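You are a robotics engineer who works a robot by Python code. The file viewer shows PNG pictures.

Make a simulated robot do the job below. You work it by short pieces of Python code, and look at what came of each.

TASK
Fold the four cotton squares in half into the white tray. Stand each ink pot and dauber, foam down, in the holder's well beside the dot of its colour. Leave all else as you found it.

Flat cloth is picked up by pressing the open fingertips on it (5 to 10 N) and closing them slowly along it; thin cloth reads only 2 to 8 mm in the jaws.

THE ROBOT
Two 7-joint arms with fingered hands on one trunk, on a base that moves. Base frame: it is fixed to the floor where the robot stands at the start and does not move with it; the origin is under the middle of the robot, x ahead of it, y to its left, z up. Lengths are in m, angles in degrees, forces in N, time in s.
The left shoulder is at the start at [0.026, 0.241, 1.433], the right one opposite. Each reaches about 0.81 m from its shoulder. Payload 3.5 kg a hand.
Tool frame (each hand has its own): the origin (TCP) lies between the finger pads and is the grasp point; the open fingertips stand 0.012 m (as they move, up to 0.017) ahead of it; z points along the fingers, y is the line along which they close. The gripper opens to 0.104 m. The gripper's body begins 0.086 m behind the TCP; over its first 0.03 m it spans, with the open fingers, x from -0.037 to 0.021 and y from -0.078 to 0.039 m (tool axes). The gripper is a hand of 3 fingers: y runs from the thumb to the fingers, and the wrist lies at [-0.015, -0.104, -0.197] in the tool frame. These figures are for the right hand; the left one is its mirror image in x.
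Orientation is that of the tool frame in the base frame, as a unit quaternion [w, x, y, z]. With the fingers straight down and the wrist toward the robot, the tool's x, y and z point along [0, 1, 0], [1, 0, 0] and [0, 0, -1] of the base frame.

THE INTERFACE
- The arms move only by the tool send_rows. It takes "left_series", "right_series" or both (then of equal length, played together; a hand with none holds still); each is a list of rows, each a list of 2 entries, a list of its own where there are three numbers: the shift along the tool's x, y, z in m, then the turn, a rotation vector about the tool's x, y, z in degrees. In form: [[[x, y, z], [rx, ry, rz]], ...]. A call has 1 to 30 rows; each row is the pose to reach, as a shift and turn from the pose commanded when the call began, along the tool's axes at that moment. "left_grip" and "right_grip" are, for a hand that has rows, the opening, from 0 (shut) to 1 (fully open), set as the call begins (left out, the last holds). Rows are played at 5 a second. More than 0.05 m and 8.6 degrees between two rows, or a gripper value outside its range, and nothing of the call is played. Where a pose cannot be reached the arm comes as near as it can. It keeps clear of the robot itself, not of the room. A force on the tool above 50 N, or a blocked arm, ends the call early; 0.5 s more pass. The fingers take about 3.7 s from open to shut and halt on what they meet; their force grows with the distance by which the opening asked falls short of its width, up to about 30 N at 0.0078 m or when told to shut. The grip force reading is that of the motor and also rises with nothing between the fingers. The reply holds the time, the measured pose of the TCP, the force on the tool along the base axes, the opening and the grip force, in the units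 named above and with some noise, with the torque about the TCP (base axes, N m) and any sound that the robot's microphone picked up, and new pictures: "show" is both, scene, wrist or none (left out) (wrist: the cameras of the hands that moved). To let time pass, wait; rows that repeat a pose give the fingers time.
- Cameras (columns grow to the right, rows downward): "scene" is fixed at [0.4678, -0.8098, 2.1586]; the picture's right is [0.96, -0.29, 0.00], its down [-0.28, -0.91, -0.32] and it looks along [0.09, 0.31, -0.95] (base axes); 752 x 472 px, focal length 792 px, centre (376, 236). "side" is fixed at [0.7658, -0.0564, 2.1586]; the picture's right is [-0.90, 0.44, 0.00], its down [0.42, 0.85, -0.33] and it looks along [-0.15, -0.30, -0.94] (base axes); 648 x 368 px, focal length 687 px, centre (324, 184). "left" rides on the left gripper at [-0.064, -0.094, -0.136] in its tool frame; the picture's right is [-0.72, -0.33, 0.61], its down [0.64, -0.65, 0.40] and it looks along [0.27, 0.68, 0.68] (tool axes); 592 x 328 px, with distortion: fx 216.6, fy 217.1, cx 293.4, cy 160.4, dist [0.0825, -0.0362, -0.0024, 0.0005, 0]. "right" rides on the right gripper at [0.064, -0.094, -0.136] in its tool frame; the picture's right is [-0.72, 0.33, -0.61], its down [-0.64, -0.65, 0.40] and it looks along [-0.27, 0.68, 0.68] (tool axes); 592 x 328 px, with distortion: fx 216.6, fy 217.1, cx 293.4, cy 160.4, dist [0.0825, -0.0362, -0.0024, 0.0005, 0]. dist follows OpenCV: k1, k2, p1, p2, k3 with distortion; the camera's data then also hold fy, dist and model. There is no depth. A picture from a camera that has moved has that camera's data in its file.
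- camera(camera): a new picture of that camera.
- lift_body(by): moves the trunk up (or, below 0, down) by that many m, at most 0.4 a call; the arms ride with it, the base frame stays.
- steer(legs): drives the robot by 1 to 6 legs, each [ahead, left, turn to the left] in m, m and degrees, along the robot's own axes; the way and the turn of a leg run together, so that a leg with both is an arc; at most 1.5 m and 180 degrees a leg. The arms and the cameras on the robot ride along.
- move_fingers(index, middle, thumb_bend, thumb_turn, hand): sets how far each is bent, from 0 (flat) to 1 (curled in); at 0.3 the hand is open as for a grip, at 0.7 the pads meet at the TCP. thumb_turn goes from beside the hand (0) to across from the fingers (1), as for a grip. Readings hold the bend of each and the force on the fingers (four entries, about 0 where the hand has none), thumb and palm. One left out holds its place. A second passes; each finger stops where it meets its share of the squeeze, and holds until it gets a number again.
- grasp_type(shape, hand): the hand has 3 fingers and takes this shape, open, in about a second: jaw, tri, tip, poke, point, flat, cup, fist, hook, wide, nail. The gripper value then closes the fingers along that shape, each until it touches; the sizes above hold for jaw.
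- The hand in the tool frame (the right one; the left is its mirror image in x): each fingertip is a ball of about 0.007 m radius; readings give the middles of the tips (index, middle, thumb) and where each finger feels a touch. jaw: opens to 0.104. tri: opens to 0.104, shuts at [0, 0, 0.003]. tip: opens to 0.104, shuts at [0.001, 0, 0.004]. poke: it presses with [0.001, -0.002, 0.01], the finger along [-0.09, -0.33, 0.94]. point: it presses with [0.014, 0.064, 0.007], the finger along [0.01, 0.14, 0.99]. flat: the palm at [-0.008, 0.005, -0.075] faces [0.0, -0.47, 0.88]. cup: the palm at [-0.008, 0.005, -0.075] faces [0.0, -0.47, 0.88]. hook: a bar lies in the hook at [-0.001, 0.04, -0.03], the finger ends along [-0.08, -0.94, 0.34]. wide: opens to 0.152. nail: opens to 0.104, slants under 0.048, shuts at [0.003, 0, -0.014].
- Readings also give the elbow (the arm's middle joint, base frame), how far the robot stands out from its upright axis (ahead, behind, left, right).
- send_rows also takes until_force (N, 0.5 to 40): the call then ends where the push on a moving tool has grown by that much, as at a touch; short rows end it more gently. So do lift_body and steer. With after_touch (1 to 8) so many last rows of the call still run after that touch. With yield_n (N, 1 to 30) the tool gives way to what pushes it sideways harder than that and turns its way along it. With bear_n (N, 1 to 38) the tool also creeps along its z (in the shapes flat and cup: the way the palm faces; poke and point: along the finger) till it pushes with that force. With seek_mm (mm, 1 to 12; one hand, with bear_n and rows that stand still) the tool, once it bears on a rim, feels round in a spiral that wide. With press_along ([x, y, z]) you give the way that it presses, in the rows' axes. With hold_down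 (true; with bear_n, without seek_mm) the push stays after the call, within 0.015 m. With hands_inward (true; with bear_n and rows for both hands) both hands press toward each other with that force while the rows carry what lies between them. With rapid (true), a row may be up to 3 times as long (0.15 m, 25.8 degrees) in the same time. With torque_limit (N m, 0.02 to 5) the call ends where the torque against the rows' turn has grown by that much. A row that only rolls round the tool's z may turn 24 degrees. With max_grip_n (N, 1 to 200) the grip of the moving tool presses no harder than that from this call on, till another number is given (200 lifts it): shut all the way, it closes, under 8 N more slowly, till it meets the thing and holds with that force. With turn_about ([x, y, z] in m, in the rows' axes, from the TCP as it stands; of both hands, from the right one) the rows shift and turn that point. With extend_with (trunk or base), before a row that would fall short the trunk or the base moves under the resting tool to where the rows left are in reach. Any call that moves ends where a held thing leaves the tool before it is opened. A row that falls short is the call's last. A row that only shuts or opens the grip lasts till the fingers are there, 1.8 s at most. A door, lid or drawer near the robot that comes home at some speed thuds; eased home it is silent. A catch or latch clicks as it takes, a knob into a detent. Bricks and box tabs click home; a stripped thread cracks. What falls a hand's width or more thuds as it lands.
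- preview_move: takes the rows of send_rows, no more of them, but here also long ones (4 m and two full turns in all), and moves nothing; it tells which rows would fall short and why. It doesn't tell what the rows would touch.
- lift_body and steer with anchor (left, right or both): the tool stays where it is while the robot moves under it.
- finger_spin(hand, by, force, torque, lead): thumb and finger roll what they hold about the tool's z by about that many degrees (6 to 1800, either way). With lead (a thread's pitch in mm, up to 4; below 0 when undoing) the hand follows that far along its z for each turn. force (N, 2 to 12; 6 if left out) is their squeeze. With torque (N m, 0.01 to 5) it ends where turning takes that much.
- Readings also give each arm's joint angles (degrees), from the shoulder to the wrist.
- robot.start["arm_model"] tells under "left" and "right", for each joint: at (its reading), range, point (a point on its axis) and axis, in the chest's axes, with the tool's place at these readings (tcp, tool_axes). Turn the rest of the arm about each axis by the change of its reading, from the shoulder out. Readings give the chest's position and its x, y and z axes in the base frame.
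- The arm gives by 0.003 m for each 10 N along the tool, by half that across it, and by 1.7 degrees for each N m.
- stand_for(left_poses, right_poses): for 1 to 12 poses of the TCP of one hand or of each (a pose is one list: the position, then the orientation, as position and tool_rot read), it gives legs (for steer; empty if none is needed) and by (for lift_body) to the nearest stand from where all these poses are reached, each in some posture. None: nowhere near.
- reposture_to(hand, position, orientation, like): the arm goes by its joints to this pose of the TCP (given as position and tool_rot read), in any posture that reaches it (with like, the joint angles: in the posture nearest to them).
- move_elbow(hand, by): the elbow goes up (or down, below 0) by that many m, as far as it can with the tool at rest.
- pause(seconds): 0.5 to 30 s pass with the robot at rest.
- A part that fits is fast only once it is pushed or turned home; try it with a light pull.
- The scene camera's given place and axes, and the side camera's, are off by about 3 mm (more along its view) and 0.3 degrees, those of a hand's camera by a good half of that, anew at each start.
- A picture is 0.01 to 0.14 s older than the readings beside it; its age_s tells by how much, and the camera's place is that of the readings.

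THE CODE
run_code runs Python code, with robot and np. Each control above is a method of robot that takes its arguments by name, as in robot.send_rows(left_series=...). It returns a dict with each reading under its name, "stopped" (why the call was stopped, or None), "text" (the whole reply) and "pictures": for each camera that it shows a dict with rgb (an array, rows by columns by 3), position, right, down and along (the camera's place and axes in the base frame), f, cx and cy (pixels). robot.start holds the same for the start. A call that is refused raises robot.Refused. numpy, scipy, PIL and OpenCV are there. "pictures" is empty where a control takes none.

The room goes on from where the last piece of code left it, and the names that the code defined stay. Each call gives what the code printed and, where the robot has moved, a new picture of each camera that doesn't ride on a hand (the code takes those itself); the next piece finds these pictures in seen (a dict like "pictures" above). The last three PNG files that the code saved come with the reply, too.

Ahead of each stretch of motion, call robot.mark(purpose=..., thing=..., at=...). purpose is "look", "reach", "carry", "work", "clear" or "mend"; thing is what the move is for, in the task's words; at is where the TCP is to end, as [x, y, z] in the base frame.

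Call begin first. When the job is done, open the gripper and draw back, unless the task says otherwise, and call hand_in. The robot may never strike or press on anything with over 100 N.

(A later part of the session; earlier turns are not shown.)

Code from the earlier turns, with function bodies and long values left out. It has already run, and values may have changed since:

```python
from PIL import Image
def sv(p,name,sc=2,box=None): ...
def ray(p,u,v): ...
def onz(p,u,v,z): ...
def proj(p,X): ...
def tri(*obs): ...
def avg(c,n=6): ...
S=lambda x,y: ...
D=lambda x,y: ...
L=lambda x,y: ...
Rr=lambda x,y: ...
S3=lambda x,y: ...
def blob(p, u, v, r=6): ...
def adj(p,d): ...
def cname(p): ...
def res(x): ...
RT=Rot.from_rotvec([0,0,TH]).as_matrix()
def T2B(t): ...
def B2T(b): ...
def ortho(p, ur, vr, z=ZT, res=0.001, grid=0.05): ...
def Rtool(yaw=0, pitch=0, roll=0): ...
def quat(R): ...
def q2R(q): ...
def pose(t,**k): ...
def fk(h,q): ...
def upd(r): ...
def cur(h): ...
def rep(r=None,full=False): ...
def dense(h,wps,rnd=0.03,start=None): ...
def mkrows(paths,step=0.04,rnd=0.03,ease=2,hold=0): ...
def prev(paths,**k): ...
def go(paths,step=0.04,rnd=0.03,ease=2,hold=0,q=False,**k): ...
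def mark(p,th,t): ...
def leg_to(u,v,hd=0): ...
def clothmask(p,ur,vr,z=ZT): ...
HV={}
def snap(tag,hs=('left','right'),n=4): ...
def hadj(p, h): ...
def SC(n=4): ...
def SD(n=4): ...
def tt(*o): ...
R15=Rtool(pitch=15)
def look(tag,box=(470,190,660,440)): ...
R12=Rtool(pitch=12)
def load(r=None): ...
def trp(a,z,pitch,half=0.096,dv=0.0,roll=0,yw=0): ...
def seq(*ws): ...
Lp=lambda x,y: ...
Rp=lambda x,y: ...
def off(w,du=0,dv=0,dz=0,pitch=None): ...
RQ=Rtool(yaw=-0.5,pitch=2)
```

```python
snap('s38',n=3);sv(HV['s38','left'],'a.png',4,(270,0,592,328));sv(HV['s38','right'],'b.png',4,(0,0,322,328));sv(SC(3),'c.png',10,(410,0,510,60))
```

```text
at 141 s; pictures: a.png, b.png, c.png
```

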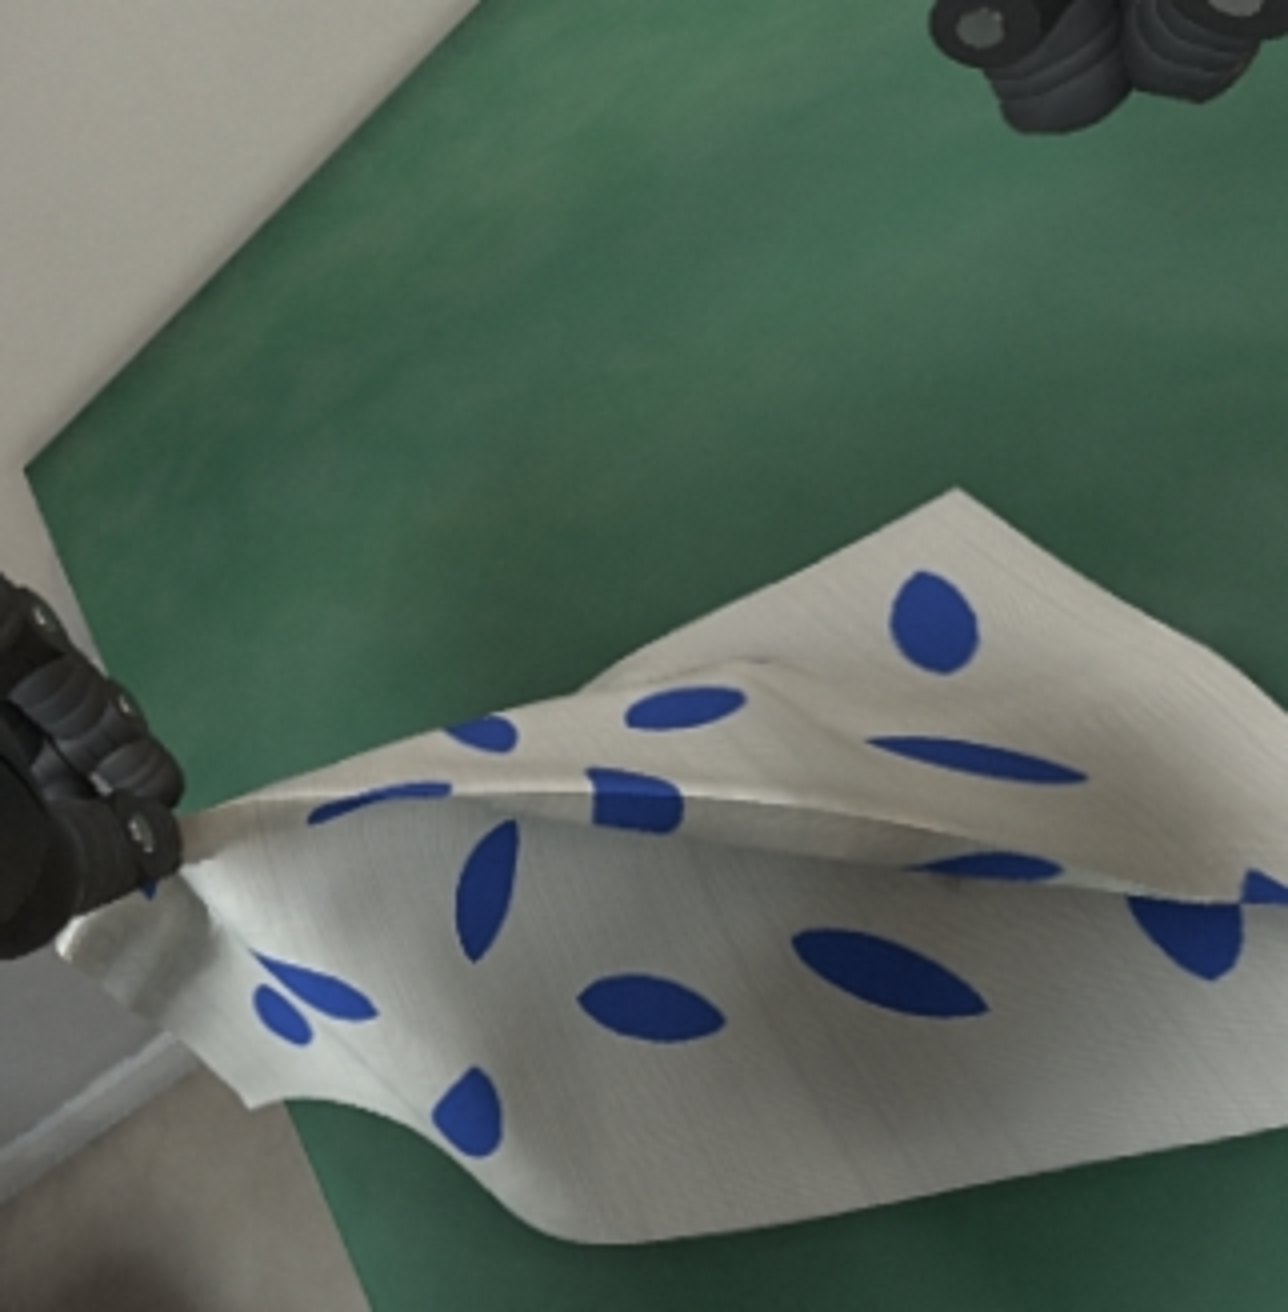

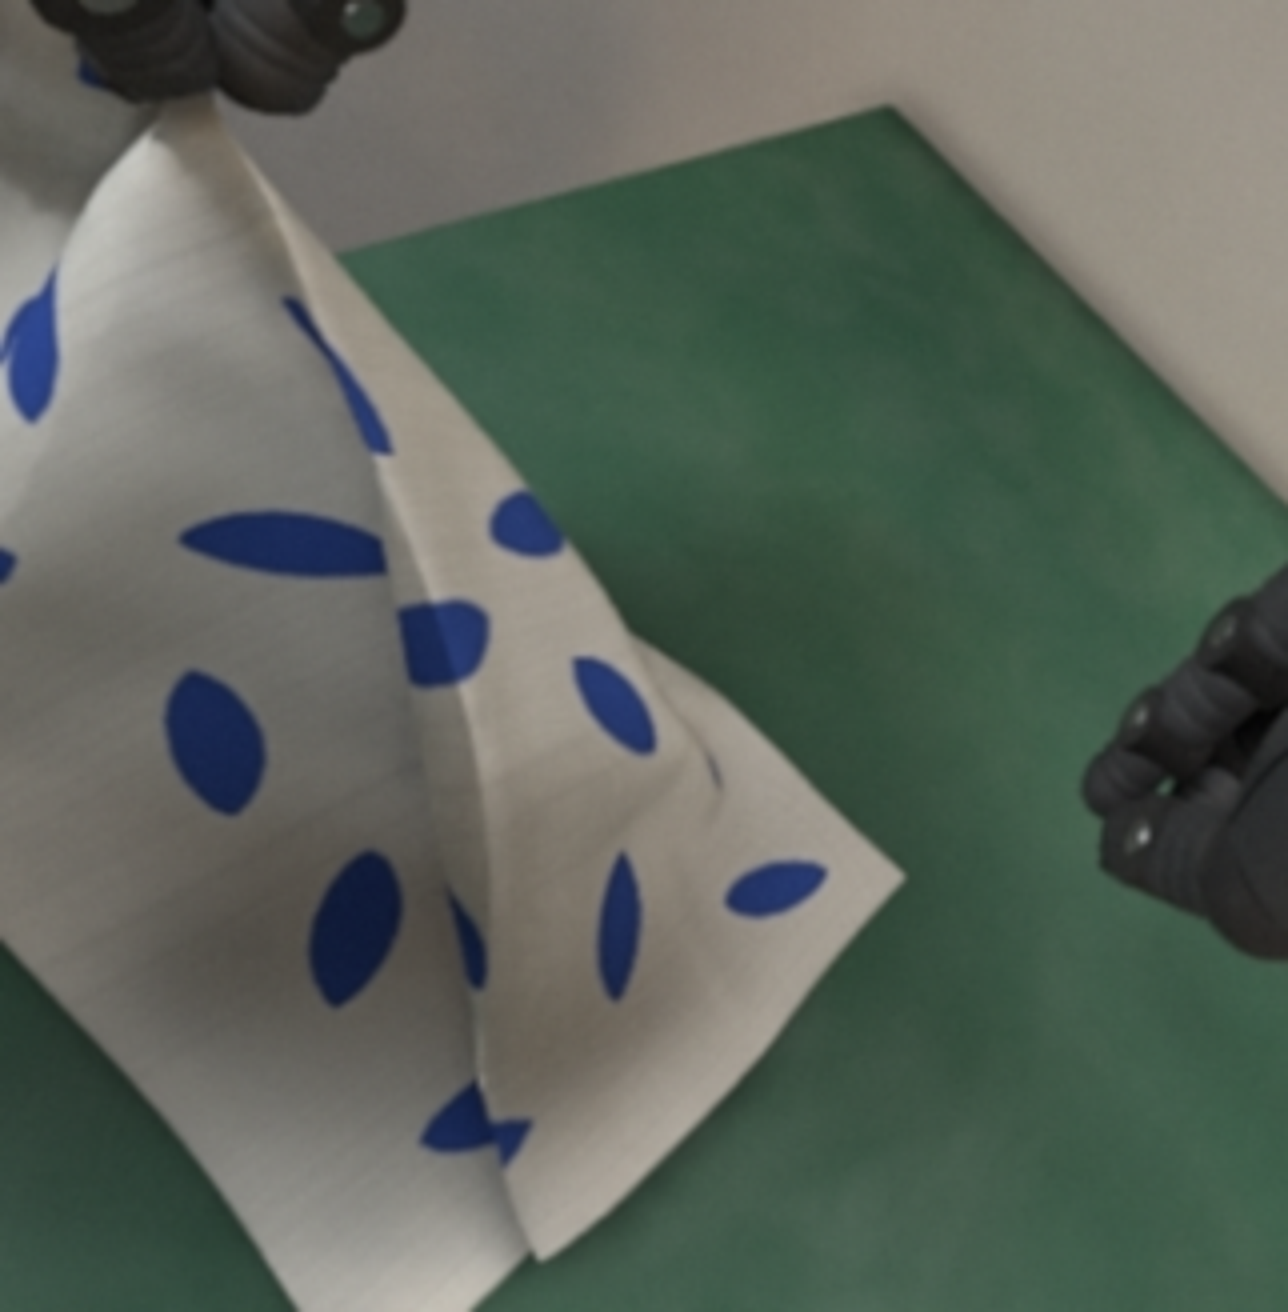

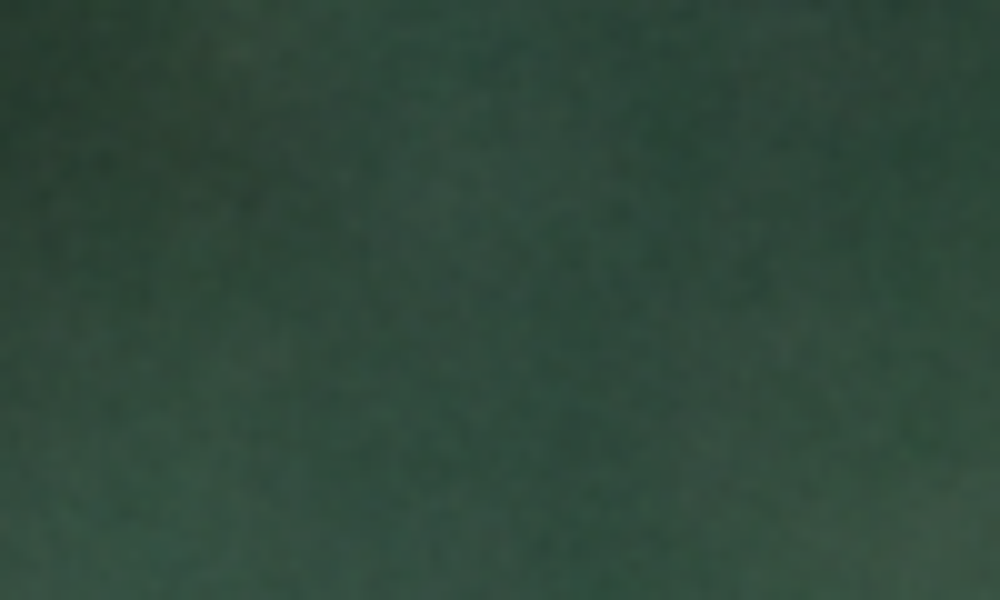

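```python
pl=hadj(HV['s38','left'],'left');pr=hadj(HV['s38','right'],'right');ps=SC(3)
for n,a,b in[('corner farR',(957,487),(906,877)),('leaf farR',(934,622),(776,888)),('leaf f2',(977,760),(620,926)),('leaf f3',(686,707),(614,705)),('leaf n2',(890,972),(355,928)),('leaf n3',(651,1007),(215,742)),('crest mid',(590,790),(440,602)),('crest mid b',(682,792),(468,684)),('crest end',(1241,902),(494,1128)),('crest4',(1062,868),(486,988)),('crest1',(452,790),(380,452))]:
    print(n,tt(Lp(*a),Rp(*b)))
sv(ps,'a.png',10,(300,0,410,60))
Image.fromarray(np.hstack([ortho(p,(0.52,0.78),(0.16,0.43),z=0.802,res=0.0006,grid=0.025) for p in(pl,pr,ps)])).save('c.png')
```

```text
corner farR (array([0.7126, 0.1845, 0.7887]), [0.0, 0.0])
leaf farR (array([0.6852, 0.2167, 0.792 ]), [0.0002, 0.0002])
leaf f2 (array([0.6474, 0.243 , 0.8144]), [0.0001, 0.0001])
leaf f3 (array([0.6734, 0.2766, 0.8481]), [0.0001, 0.0001])
leaf n2 (array([0.6264, 0.2835, 0.7991]), [0.0002, 0.0002])
leaf n3 (array([0.6375, 0.3251, 0.8156]), [0.0002, 0.0002])
crest mid (array([0.6534, 0.3038, 0.8815]), [0.0, 0.0])
crest mid b (array([0.6478, 0.2921, 0.8731]), [0.0, 0.0])
crest end (array([0.6063, 0.235 , 0.8095]), [0.0005, 0.0005])
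crest4 (array([0.6196, 0.2545, 0.833 ]), [0.0, 0.0])
crest1 (array([0.6589, 0.3222, 0.8998]), [0.0002, 0.0002])
at 141 s; pictures: a.png, c.png
```

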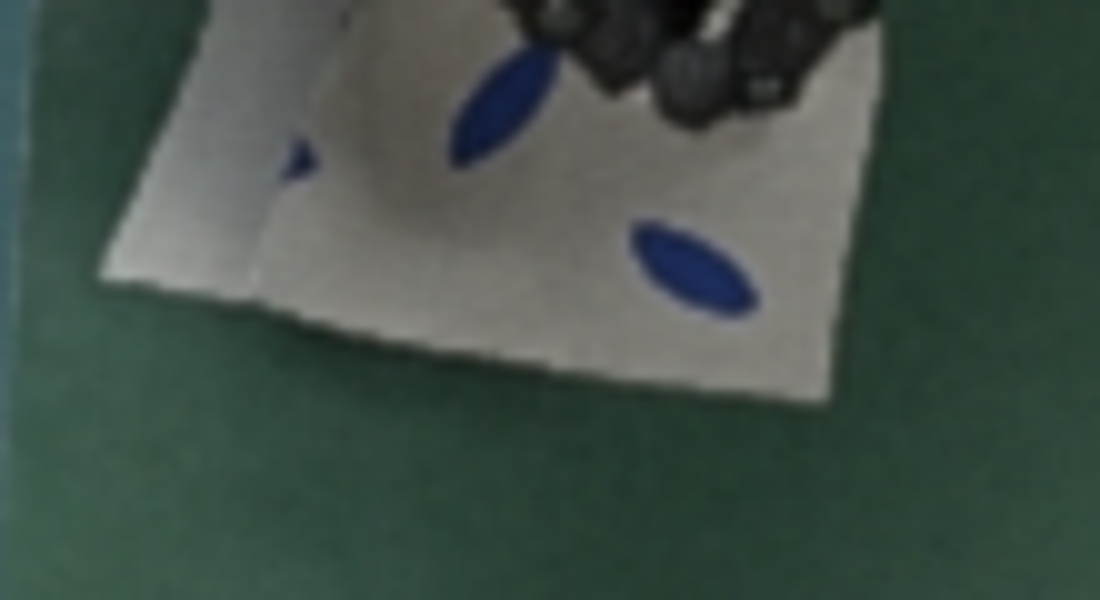

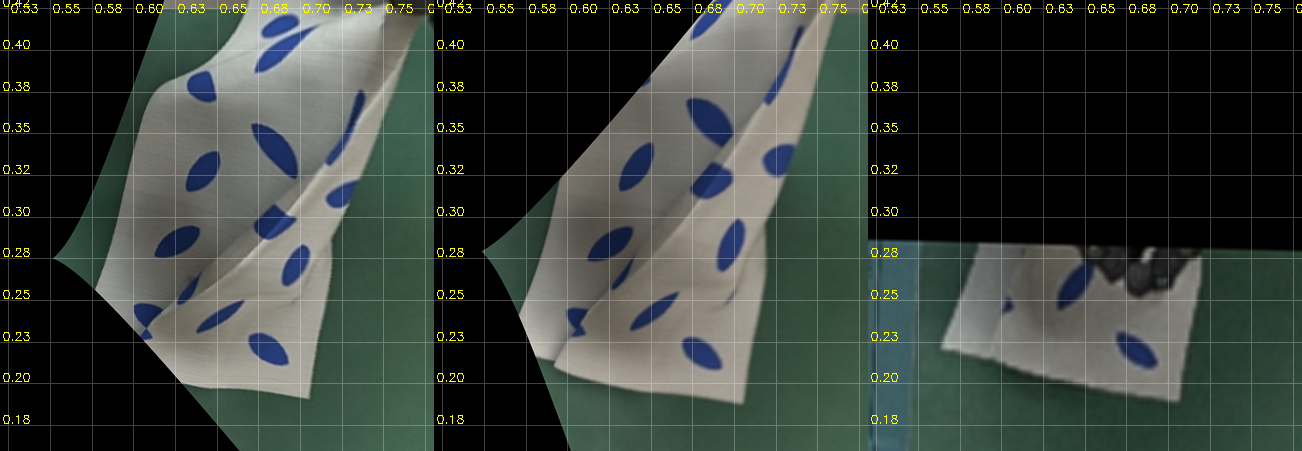

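```python
Sp=lambda x,y:(ps,300+x/10,y/10)
print('far corner',tt(Rp(906,877),Sp(830,403)),tt(Lp(957,487),Sp(830,403)))
print('lip end',tt(Rp(540,1262),Sp(252,297)))
print('lip leaf',tt(Rp(505,1165),Sp(281,181)),tt(Rp(494,1128),Lp(1241,902),Sp(297,142)))
print('leaf f2',tt(Rp(620,926),Lp(977,760),Sp(502,102)),tt(Rp(616,1002),Sp(458,165)))
print('leaf farR',tt(Rp(776,888),Lp(934,622),Sp(694,268)))
RG=Rtool(yaw=-18,pitch=22,roll=-25);Rt=RT.T@RG;print(Rt)
G=np.array([0.628,0.243,0.826])
for n,v in dict(thumb=[0,-0.033,0.003],idx=[0.006,0.033,0.004],mid=[-0.011,0.033,0.004],knuckle=[0,-0.06,-0.04],cam=[0.064,-0.094,-0.136],wrist=[-0.015,-0.104,-0.197]).items(): print(n,G+Rt@v)
pa={'right':[((0.622,0.215,0.885),RG),(G+[-0.008,0,0.025],RG),(G,RG)]}
r=prev(pa,step=0.02)
```

```text
far corner (array([0.7063, 0.188 , 0.802 ]), [0.0011, 0.0011]) (array([0.7068, 0.1898, 0.8001]), [0.0004, 0.0004])
lip end (array([0.5927, 0.2116, 0.8078]), [0.0015, 0.0015])
lip leaf (array([0.6003, 0.2296, 0.8204]), [0.0005, 0.0005]) (array([0.6042, 0.2372, 0.8216]), [0.0017, 0.0014, 0.0005])
leaf f2 (array([0.6444, 0.2444, 0.8231]), [0.0012, 0.001, 0.0004]) (array([0.6342, 0.2333, 0.8182]), [0.0014, 0.0014])
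leaf farR (array([0.6808, 0.2192, 0.8022]), [0.0015, 0.0009, 0.0007])
[[ 0.4306  0.8818  0.1923]
 [ 0.813  -0.2865 -0.5068]
 [-0.3918  0.3746 -0.8403]]
thumb [0.5995 0.2509 0.8111]
idx [0.6605 0.2364 0.8326]
mid [0.6531 0.2226 0.8393]
knuckle [0.5674 0.2805 0.8371]
cam [0.5465 0.3909 0.88  ]
wrist [0.492  0.3605 0.9585]
every row is in reach
right fingertips at the last pose, as now bent (base frame): [[0.677, 0.071, 0.821], [0.668, 0.058, 0.83], [0.665, 0.071, 0.824]]
at 141 s; pictures: scene, side
```

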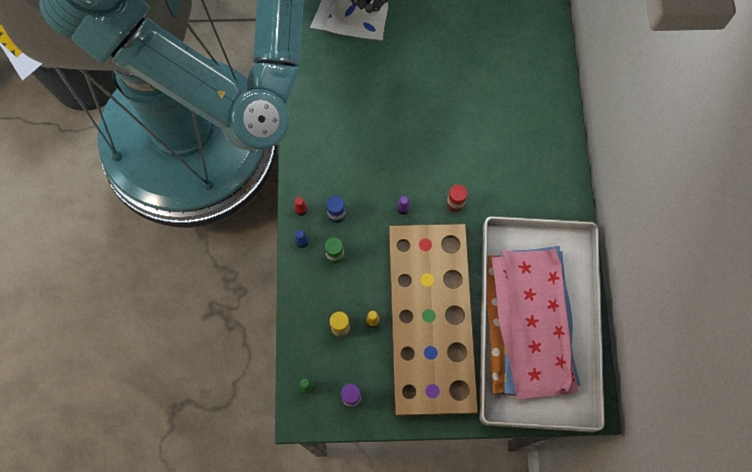

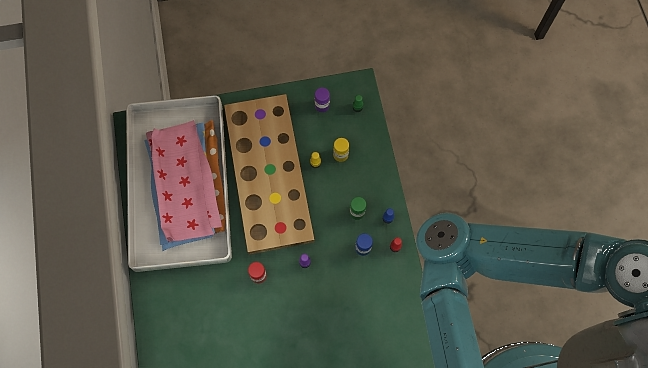

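```python
RG=Rtool(yaw=-20,pitch=20,roll=27);Rt=RT.T@RG;print(Rt)
G=np.array([0.628,0.242,0.827])
for n,v in dict(thumb=[0,-0.035,0.003],idx=[0.006,0.035,0.004],mid=[-0.011,0.035,0.004],knuckle=[0,-0.06,-0.04],cam=[0.064,-0.094,-0.136],wrist=[-0.015,-0.104,-0.197]).items(): print(n,G+Rt@v)
pa={'right':[((0.622,0.212,0.885),RG),(G+[-0.008,-0.002,0.025],RG),(G,RG)]}
r=prev(pa,step=0.02)
```

```text
[[ 0.1588  0.883   0.4416]
 [ 0.8904 -0.3214  0.3224]
 [ 0.4266  0.342  -0.8373]]
thumb [0.5984 0.2542 0.8125]
idx [0.6616 0.2374 0.8382]
mid [0.6589 0.2222 0.8309]
knuckle [0.5574 0.2484 0.84  ]
cam [0.4951 0.2854 0.936 ]
wrist [0.4468 0.1986 0.95  ]
every row is in reach
right fingertips at the last pose, as now bent (base frame): [[0.677, 0.074, 0.828], [0.672, 0.058, 0.822], [0.666, 0.07, 0.824]]
at 141 s; pictures: scene, side
```

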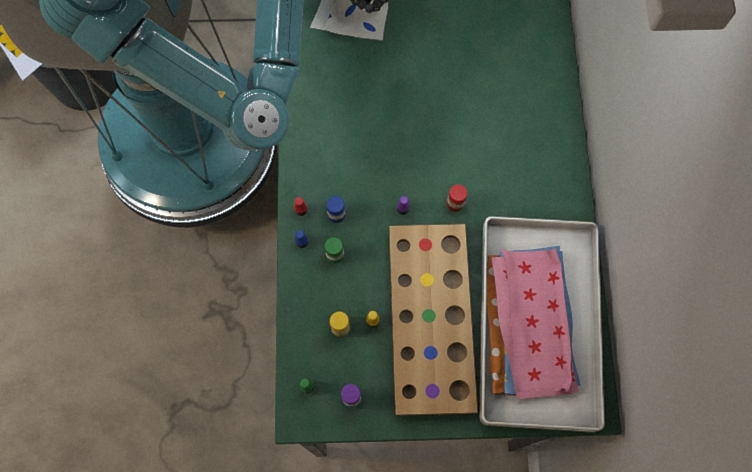

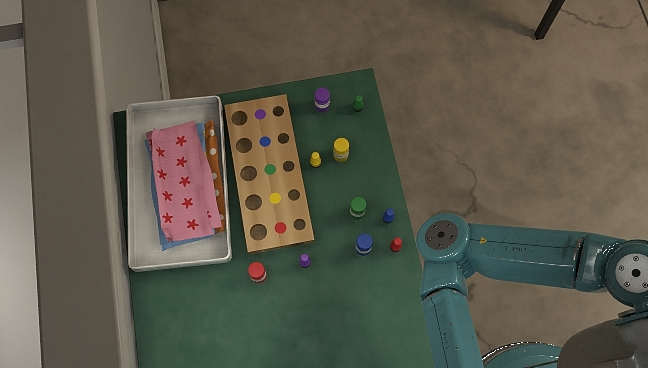

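```python
G=np.array([0.629,0.242,0.8265])
pa={'right':[((0.622,0.212,0.885),RG),(G+[-0.008,-0.002,0.025],RG),(G,RG)]}
mark('mend','white cotton square',G)
go(pa,step=0.025,ease=3,right_grip=0.54,q=True);rep(full=True)
snap('s39',n=2);sv(HV['s39','left'],'a.png');sv(HV['s39','right'],'b.png')
```

```text
t 144.1 stopped None base [0.1888 0.2707] 0.8 chest [0.2409 0.273  1.1835]
  left [0.6742 0.3715 0.9334] ypr [-0.1  6.4  0. ] F [0.5 0.1 0. ] gap 0.0 gf 11.0 elb [0.44 0.58 0.95] q [43.2, 16.9, -42.9, 124.1, 6.9, -105.7, 46.6]
     [0.0, 0.0, 0.0, 0.0, 0.1, 0.0] [[-0.0055, 0.0062, 0.0043], [0.0113, 0.0038, 0.0032], [0.0013, -0.0046, 0.0017]]
  right [0.629  0.2415 0.8267] ypr [-20.2  20.   27. ] F [-0.5 -1.5  1. ] gap 0.0552 gf 0.0 elb [ 0.4  -0.08  0.94] q [36.4, 27.0, -78.8, 120.5, -28.3, -84.9, 107.0]
     [0.0, 0.0, 0.1, 0.1, 0.0, 0.0] [[0.0062, 0.0359, 0.0041], [-0.0109, 0.0354, 0.0041], [-0.0013, -0.0373, 0.0032]]
   ["right joints allow a turn about the tool's z of: [70.0, -250.0]"]
at 144 s; pictures: scene, side, a.png, b.png
```

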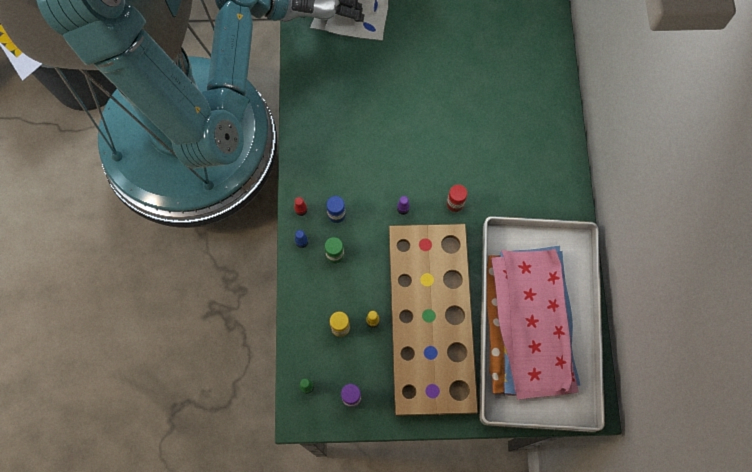

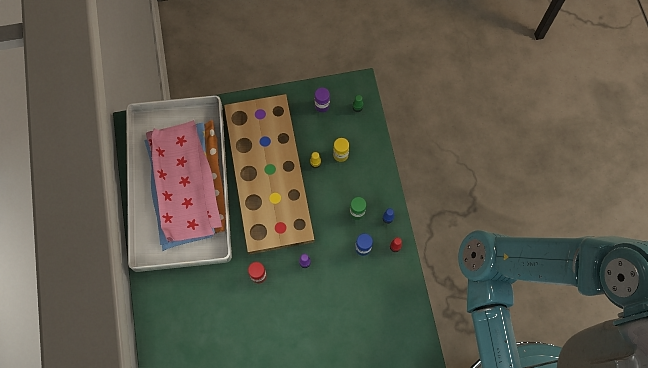

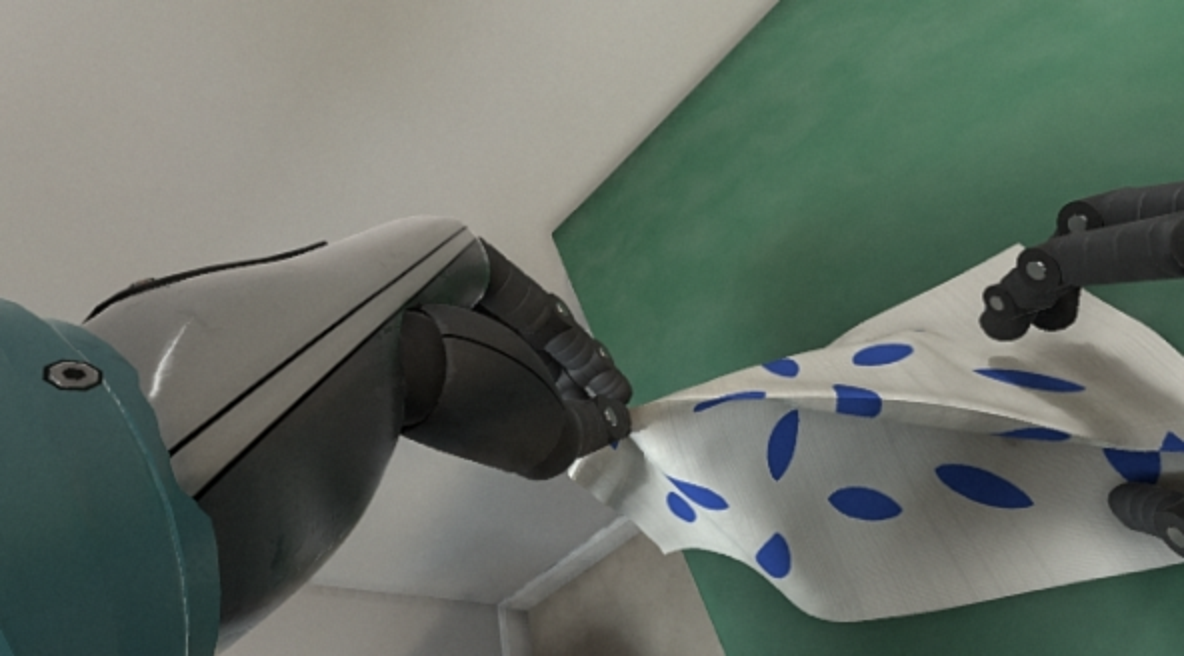

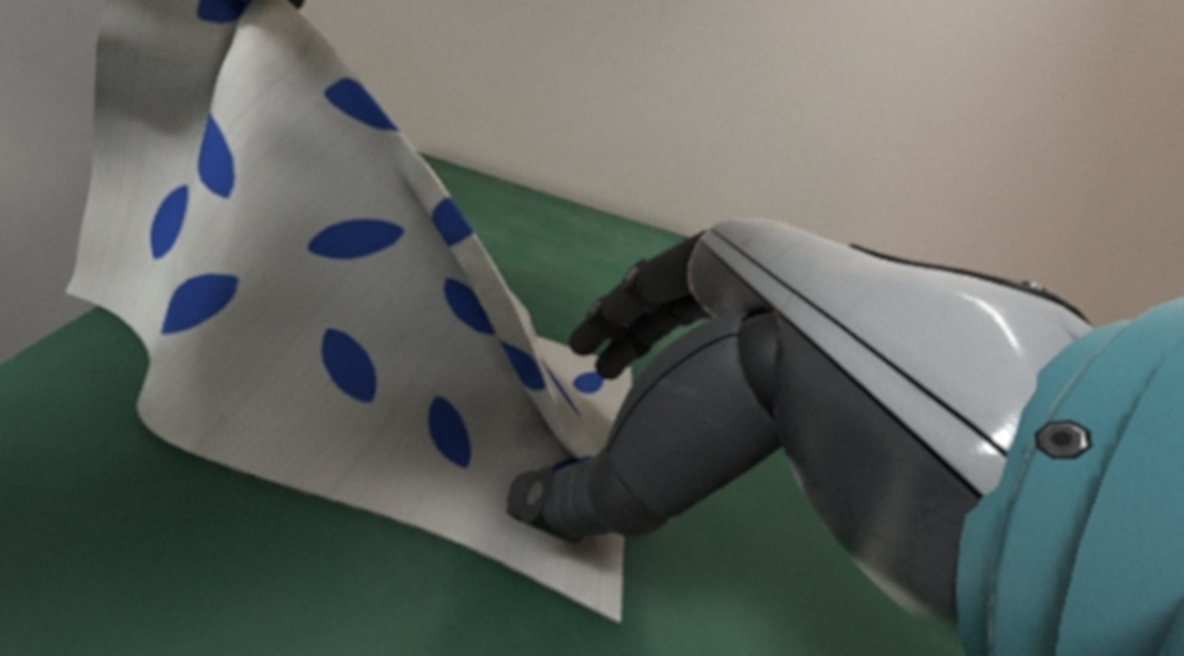

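```python
rows=[[[0,0.001*k,0.001*k],[0,0,0]] for k in(0,0,1,2,3,3,3,3,3,3,3,3,3)]
r=upd(robot.send_rows(right_series=rows,right_grip=0,max_grip_n=10));rep(full=True)
snap('s40',n=2);sv(HV['s40','left'],'a.png');sv(HV['s40','right'],'b.png');sv(SC(2),'c.png',10,(300,0,410,60))
```

```text
t 149.2 stopped None base [0.1888 0.2708] 0.8 chest [0.2409 0.273  1.1835]
  left [0.6741 0.3716 0.9334] ypr [-0.1  6.4  0. ] F [0.2 0.1 0.2] gap 0.0 gf 11.3 elb [0.44 0.58 0.95] q [43.2, 16.9, -42.9, 124.1, 6.9, -105.7, 46.6]
     [0.0, 0.1, 0.0, 0.0, 0.0, 0.0] [[-0.0055, 0.0062, 0.0043], [0.0113, 0.0038, 0.0032], [0.0013, -0.0046, 0.0017]]
  right [0.6327 0.2414 0.825 ] ypr [-20.2  20.   27. ] F [-0.1 -0.7  1.1] gap 0.0 gf 9.7 elb [ 0.4  -0.08  0.94] q [36.6, 26.9, -78.5, 119.7, -28.0, -84.1, 107.1]
     [0.0, 0.1, 0.0, 0.0, 0.1, 0.0] [[0.0058, 0.0027, 0.0036], [-0.0111, -0.0002, 0.0047], [-0.0001, -0.0092, 0.0036]]
   ["right joints allow a turn about the tool's z of: [70.0, -250.0]"]
at 149 s; pictures: scene, side, a.png, b.png, c.png
```

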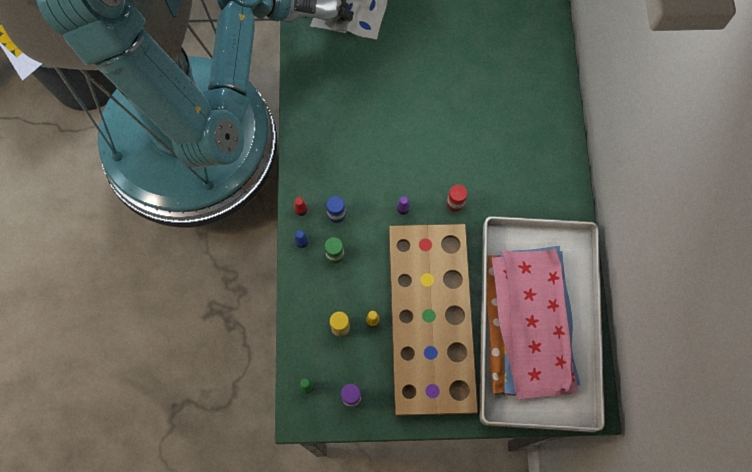

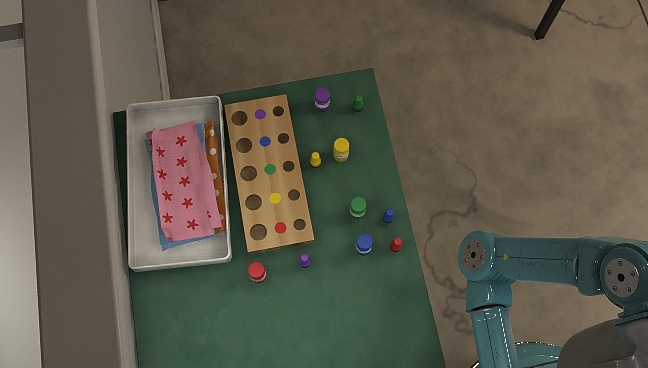

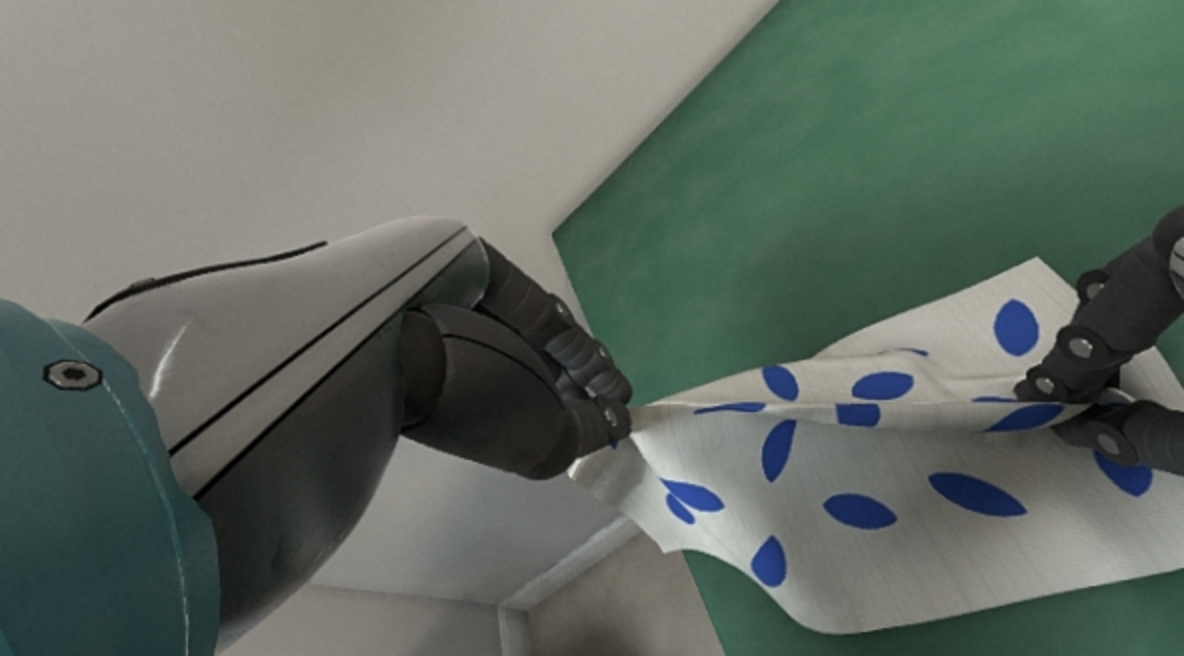

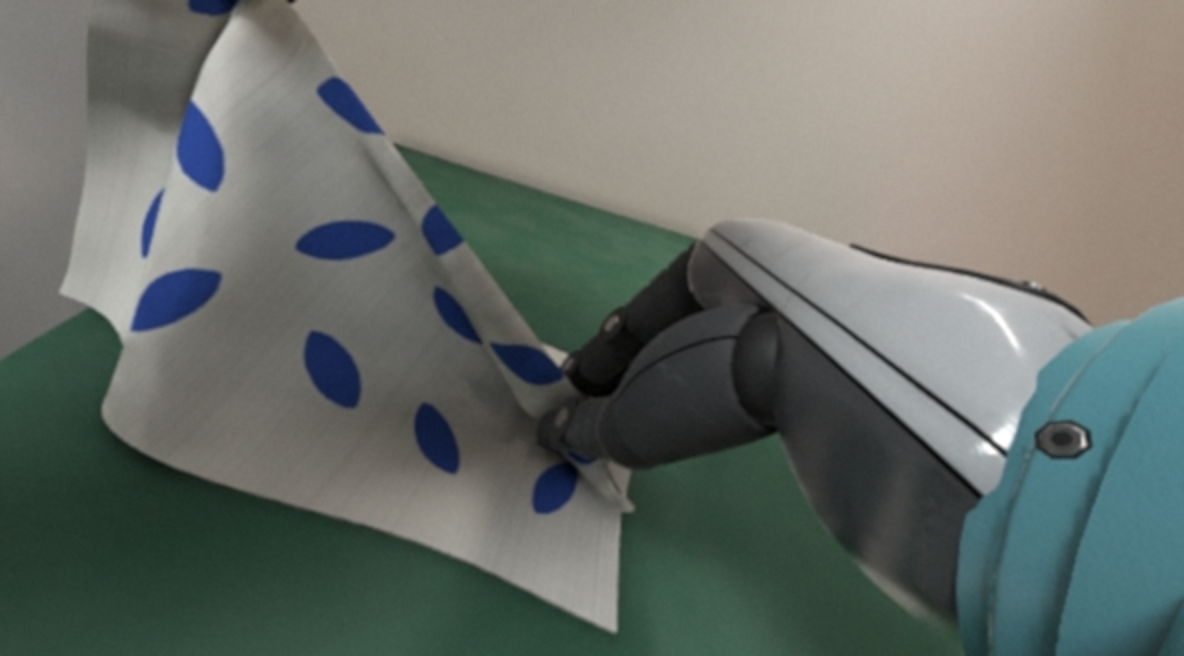

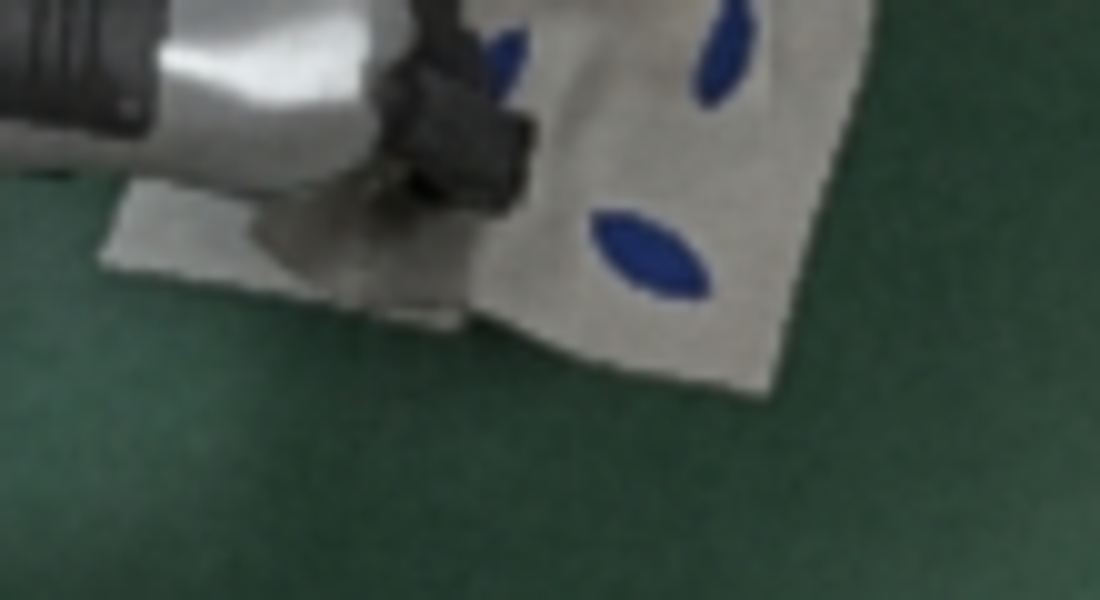

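```python
mark('work','white cotton square',(0.72,0.196,0.985))
pa={'right':[((0.648,0.209,0.88),Rtool(yaw=-5,pitch=16,roll=14)),((0.68,0.198,0.94),Rtool(yaw=6,pitch=12,roll=2)),((0.725,0.196,0.985),Rtool(yaw=8,pitch=14,roll=0))],'left':[((0.725,0.370,0.985),Rtool(yaw=-8,pitch=14))]}
rows=mkrows(pa,step=0.018,ease=2)
# keep the left still for the first part, so that the span never grows
n=len(rows['left_series']);end=np.array(rows['left_series'][-1]);pL,RLc=cur('left');pR,RRc=cur('right')
pr_=[B2T(pR+RRc@np.array(r_[0])) for r_ in rows['right_series']]
f=np.maximum.accumulate([np.clip((p[2]-0.925)/0.06,0,1) for p in pr_]);f[-1]=1
rows['left_series']=[(end*k).tolist() for k in f]
print([round(float(np.linalg.norm(pL+RLc@np.array(a[0])-pR-RRc@np.array(b[0]))),3) for a,b in zip(rows['left_series'],rows['right_series'])])
print(robot.preview_move(**rows)['text'])
```

```text
[0.174, 0.173, 0.171, 0.171, 0.171, 0.171, 0.171, 0.171, 0.17, 0.17, 0.171, 0.172, 0.173, 0.174, 0.174, 0.174, 0.174]
every row is in reach
left fingertips at the last pose, as now bent (base frame): [[0.801, 0.161, 0.983], [0.805, 0.177, 0.983], [0.793, 0.171, 0.982]]
right fingertips at the last pose, as now bent (base frame): [[0.756, 0.006, 0.982], [0.751, -0.01, 0.98], [0.744, 0.002, 0.979]]
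at 149 s; pictures: scene, side
```

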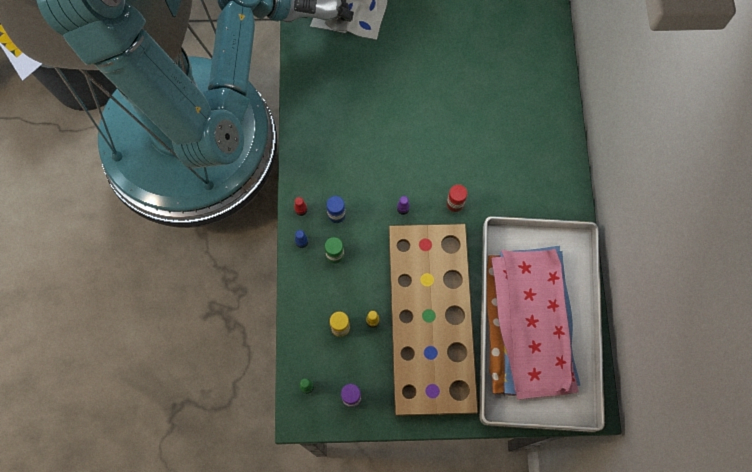

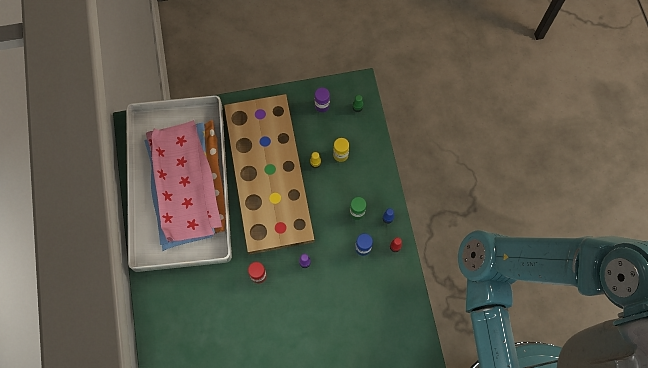

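```python
r=upd(robot.send_rows(**rows));rep(full=True)
import inspect
snap('w9',('left','right'),3)
sv(HV['w9','left'],'l.png',2);sv(HV['w9','right'],'r.png',2)
```

```text
t 153.1 stopped None base [0.1888 0.2708] 0.8 chest [0.2409 0.2731 1.1832]
  left [0.725  0.3701 0.9852] ypr [-8.1 14.1  0.1] F [0.3 0.2 0.1] gap 0.0 gf 11.0 elb [0.47 0.59 0.98] q [49.7, 18.1, -38.9, 120.1, 12.8, -96.4, 38.5]
     [0.0, 0.1, 0.0, 0.0, 0.0, 0.0] [[-0.0055, 0.0062, 0.0043], [0.0113, 0.0038, 0.0032], [0.0013, -0.0046, 0.0017]]
  right [0.7249 0.197  0.9854] ypr [ 7.8 14.   0.2] F [ 0.1 -0.2  0.6] gap 0.0 gf 9.8 elb [ 0.51 -0.1   1.06] q [70.9, 30.9, -64.9, 119.6, 25.6, -89.9, 64.7]
     [0.1, 0.0, 0.0, 0.0, 0.0, 0.0] [[0.0058, 0.0027, 0.0036], [-0.0111, -0.0002, 0.0047], [-0.0001, -0.0092, 0.0036]]
   ["left joints allow a turn about the tool's z of: [220.0, -60.0]", "right joints allow a turn about the tool's z of: [100.0, -220.0]"]
at 154 s; pictures: scene, side, l.png, r.png
```

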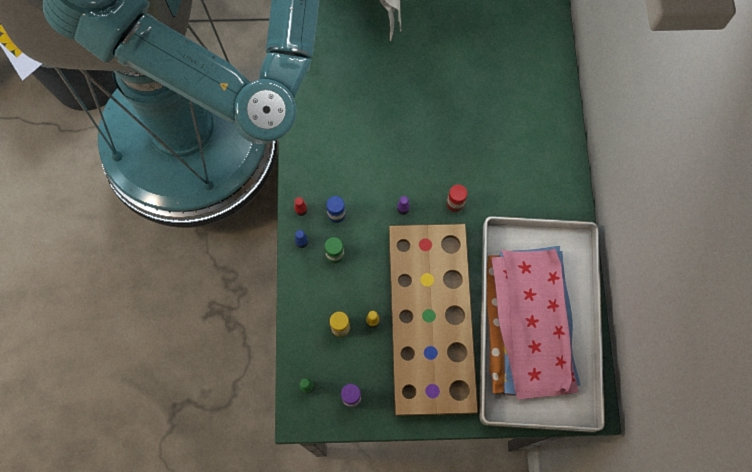

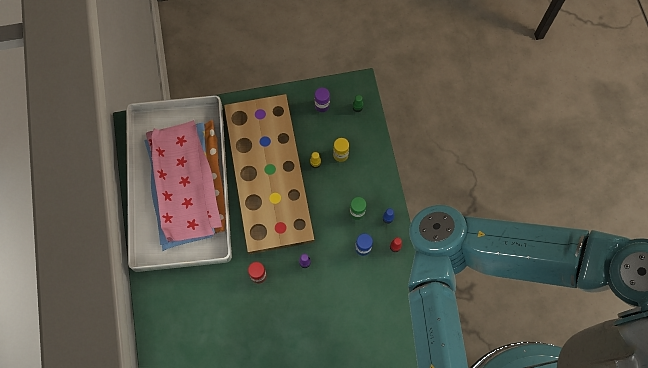

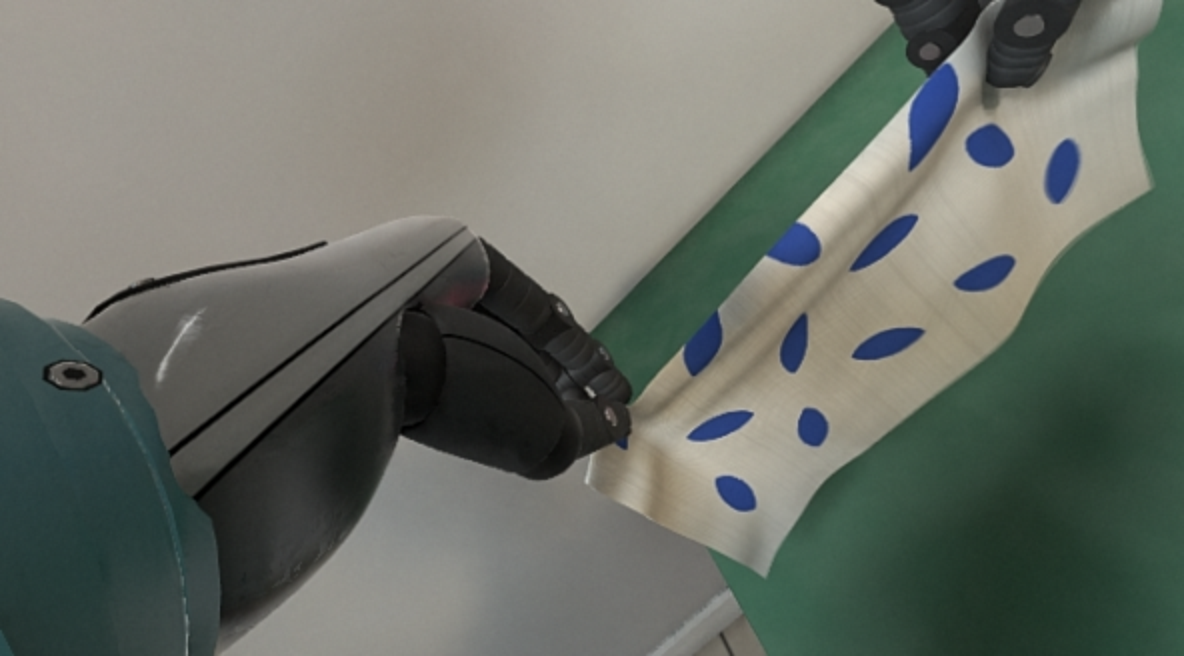

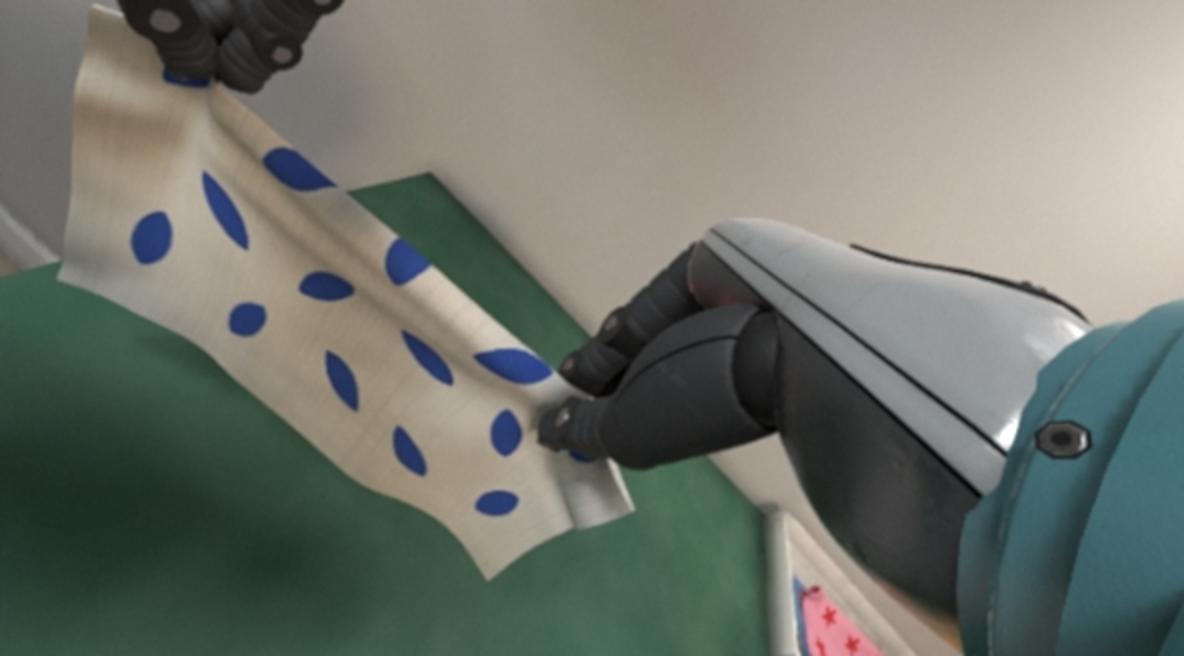

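```python
L=hadj(HV['w9','left'],'left');Rr=hadj(HV['w9','right'],'right')
for n,a,b in [('R bottom',(1152,187),(489,579)),('L bottom',(767,575),(59,277)),('L top',(587,483),(92,6)),('R top',(1163,10),(633,511))]:
    print(n,tt((L,a[0]/2,a[1]/2),(Rr,b[0]/2,b[1]/2)))
s=SC(3);sv(s,'a.png',6,(330,0,450,70))
Image.fromarray(ortho(s,(0.82,1.1),(-0.6,-0.17),z=0.817,res=0.0005)).save('b.png')
```

```text
R bottom (array([0.7257, 0.1402, 0.8569]), [0.0002, 0.0002])
L bottom (array([0.7107, 0.3894, 0.842 ]), [0.0001, 0.0001])
L top (array([0.7103, 0.3938, 0.9765]), [0.0003, 0.0003])
R top (array([0.7139, 0.1472, 0.9639]), [0.0109, 0.0109])
at 154 s; pictures: a.png, b.png
```

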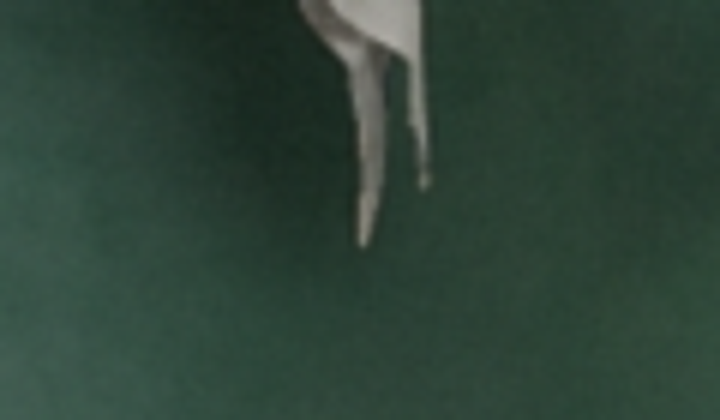

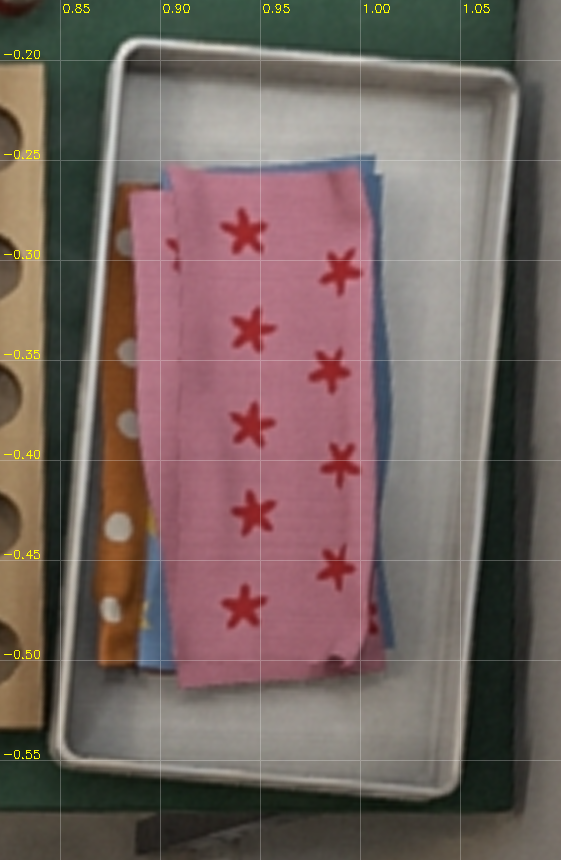

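```python
def onv(p,px,py,v):
    o=B2T(p['position']);X=B2T(onz(p,px,py,0.8)) if True else None
    t=(v-o[1])/(X[1]-o[1]);return o+t*(X-o)
for v in(0.135,0.14,0.145,0.15): print(v,onv(s,390.5,41.2,v),onv(s,400.8,31.3,v))
sv(HV['w9','left'],'a.png',4,(420,0,592,170));sv(HV['w9','right'],'b.png',4,(200,160,340,300))
```

```text
0.135 [0.7182 0.135  0.8841] [0.7362 0.135  0.9161]
0.14 [0.7186 0.14   0.8761] [0.7366 0.14   0.9083]
0.145 [0.7189 0.145  0.8681] [0.7371 0.145  0.9005]
0.15 [0.7193 0.15   0.8601] [0.7375 0.15   0.8927]
at 154 s; pictures: a.png, b.png
```

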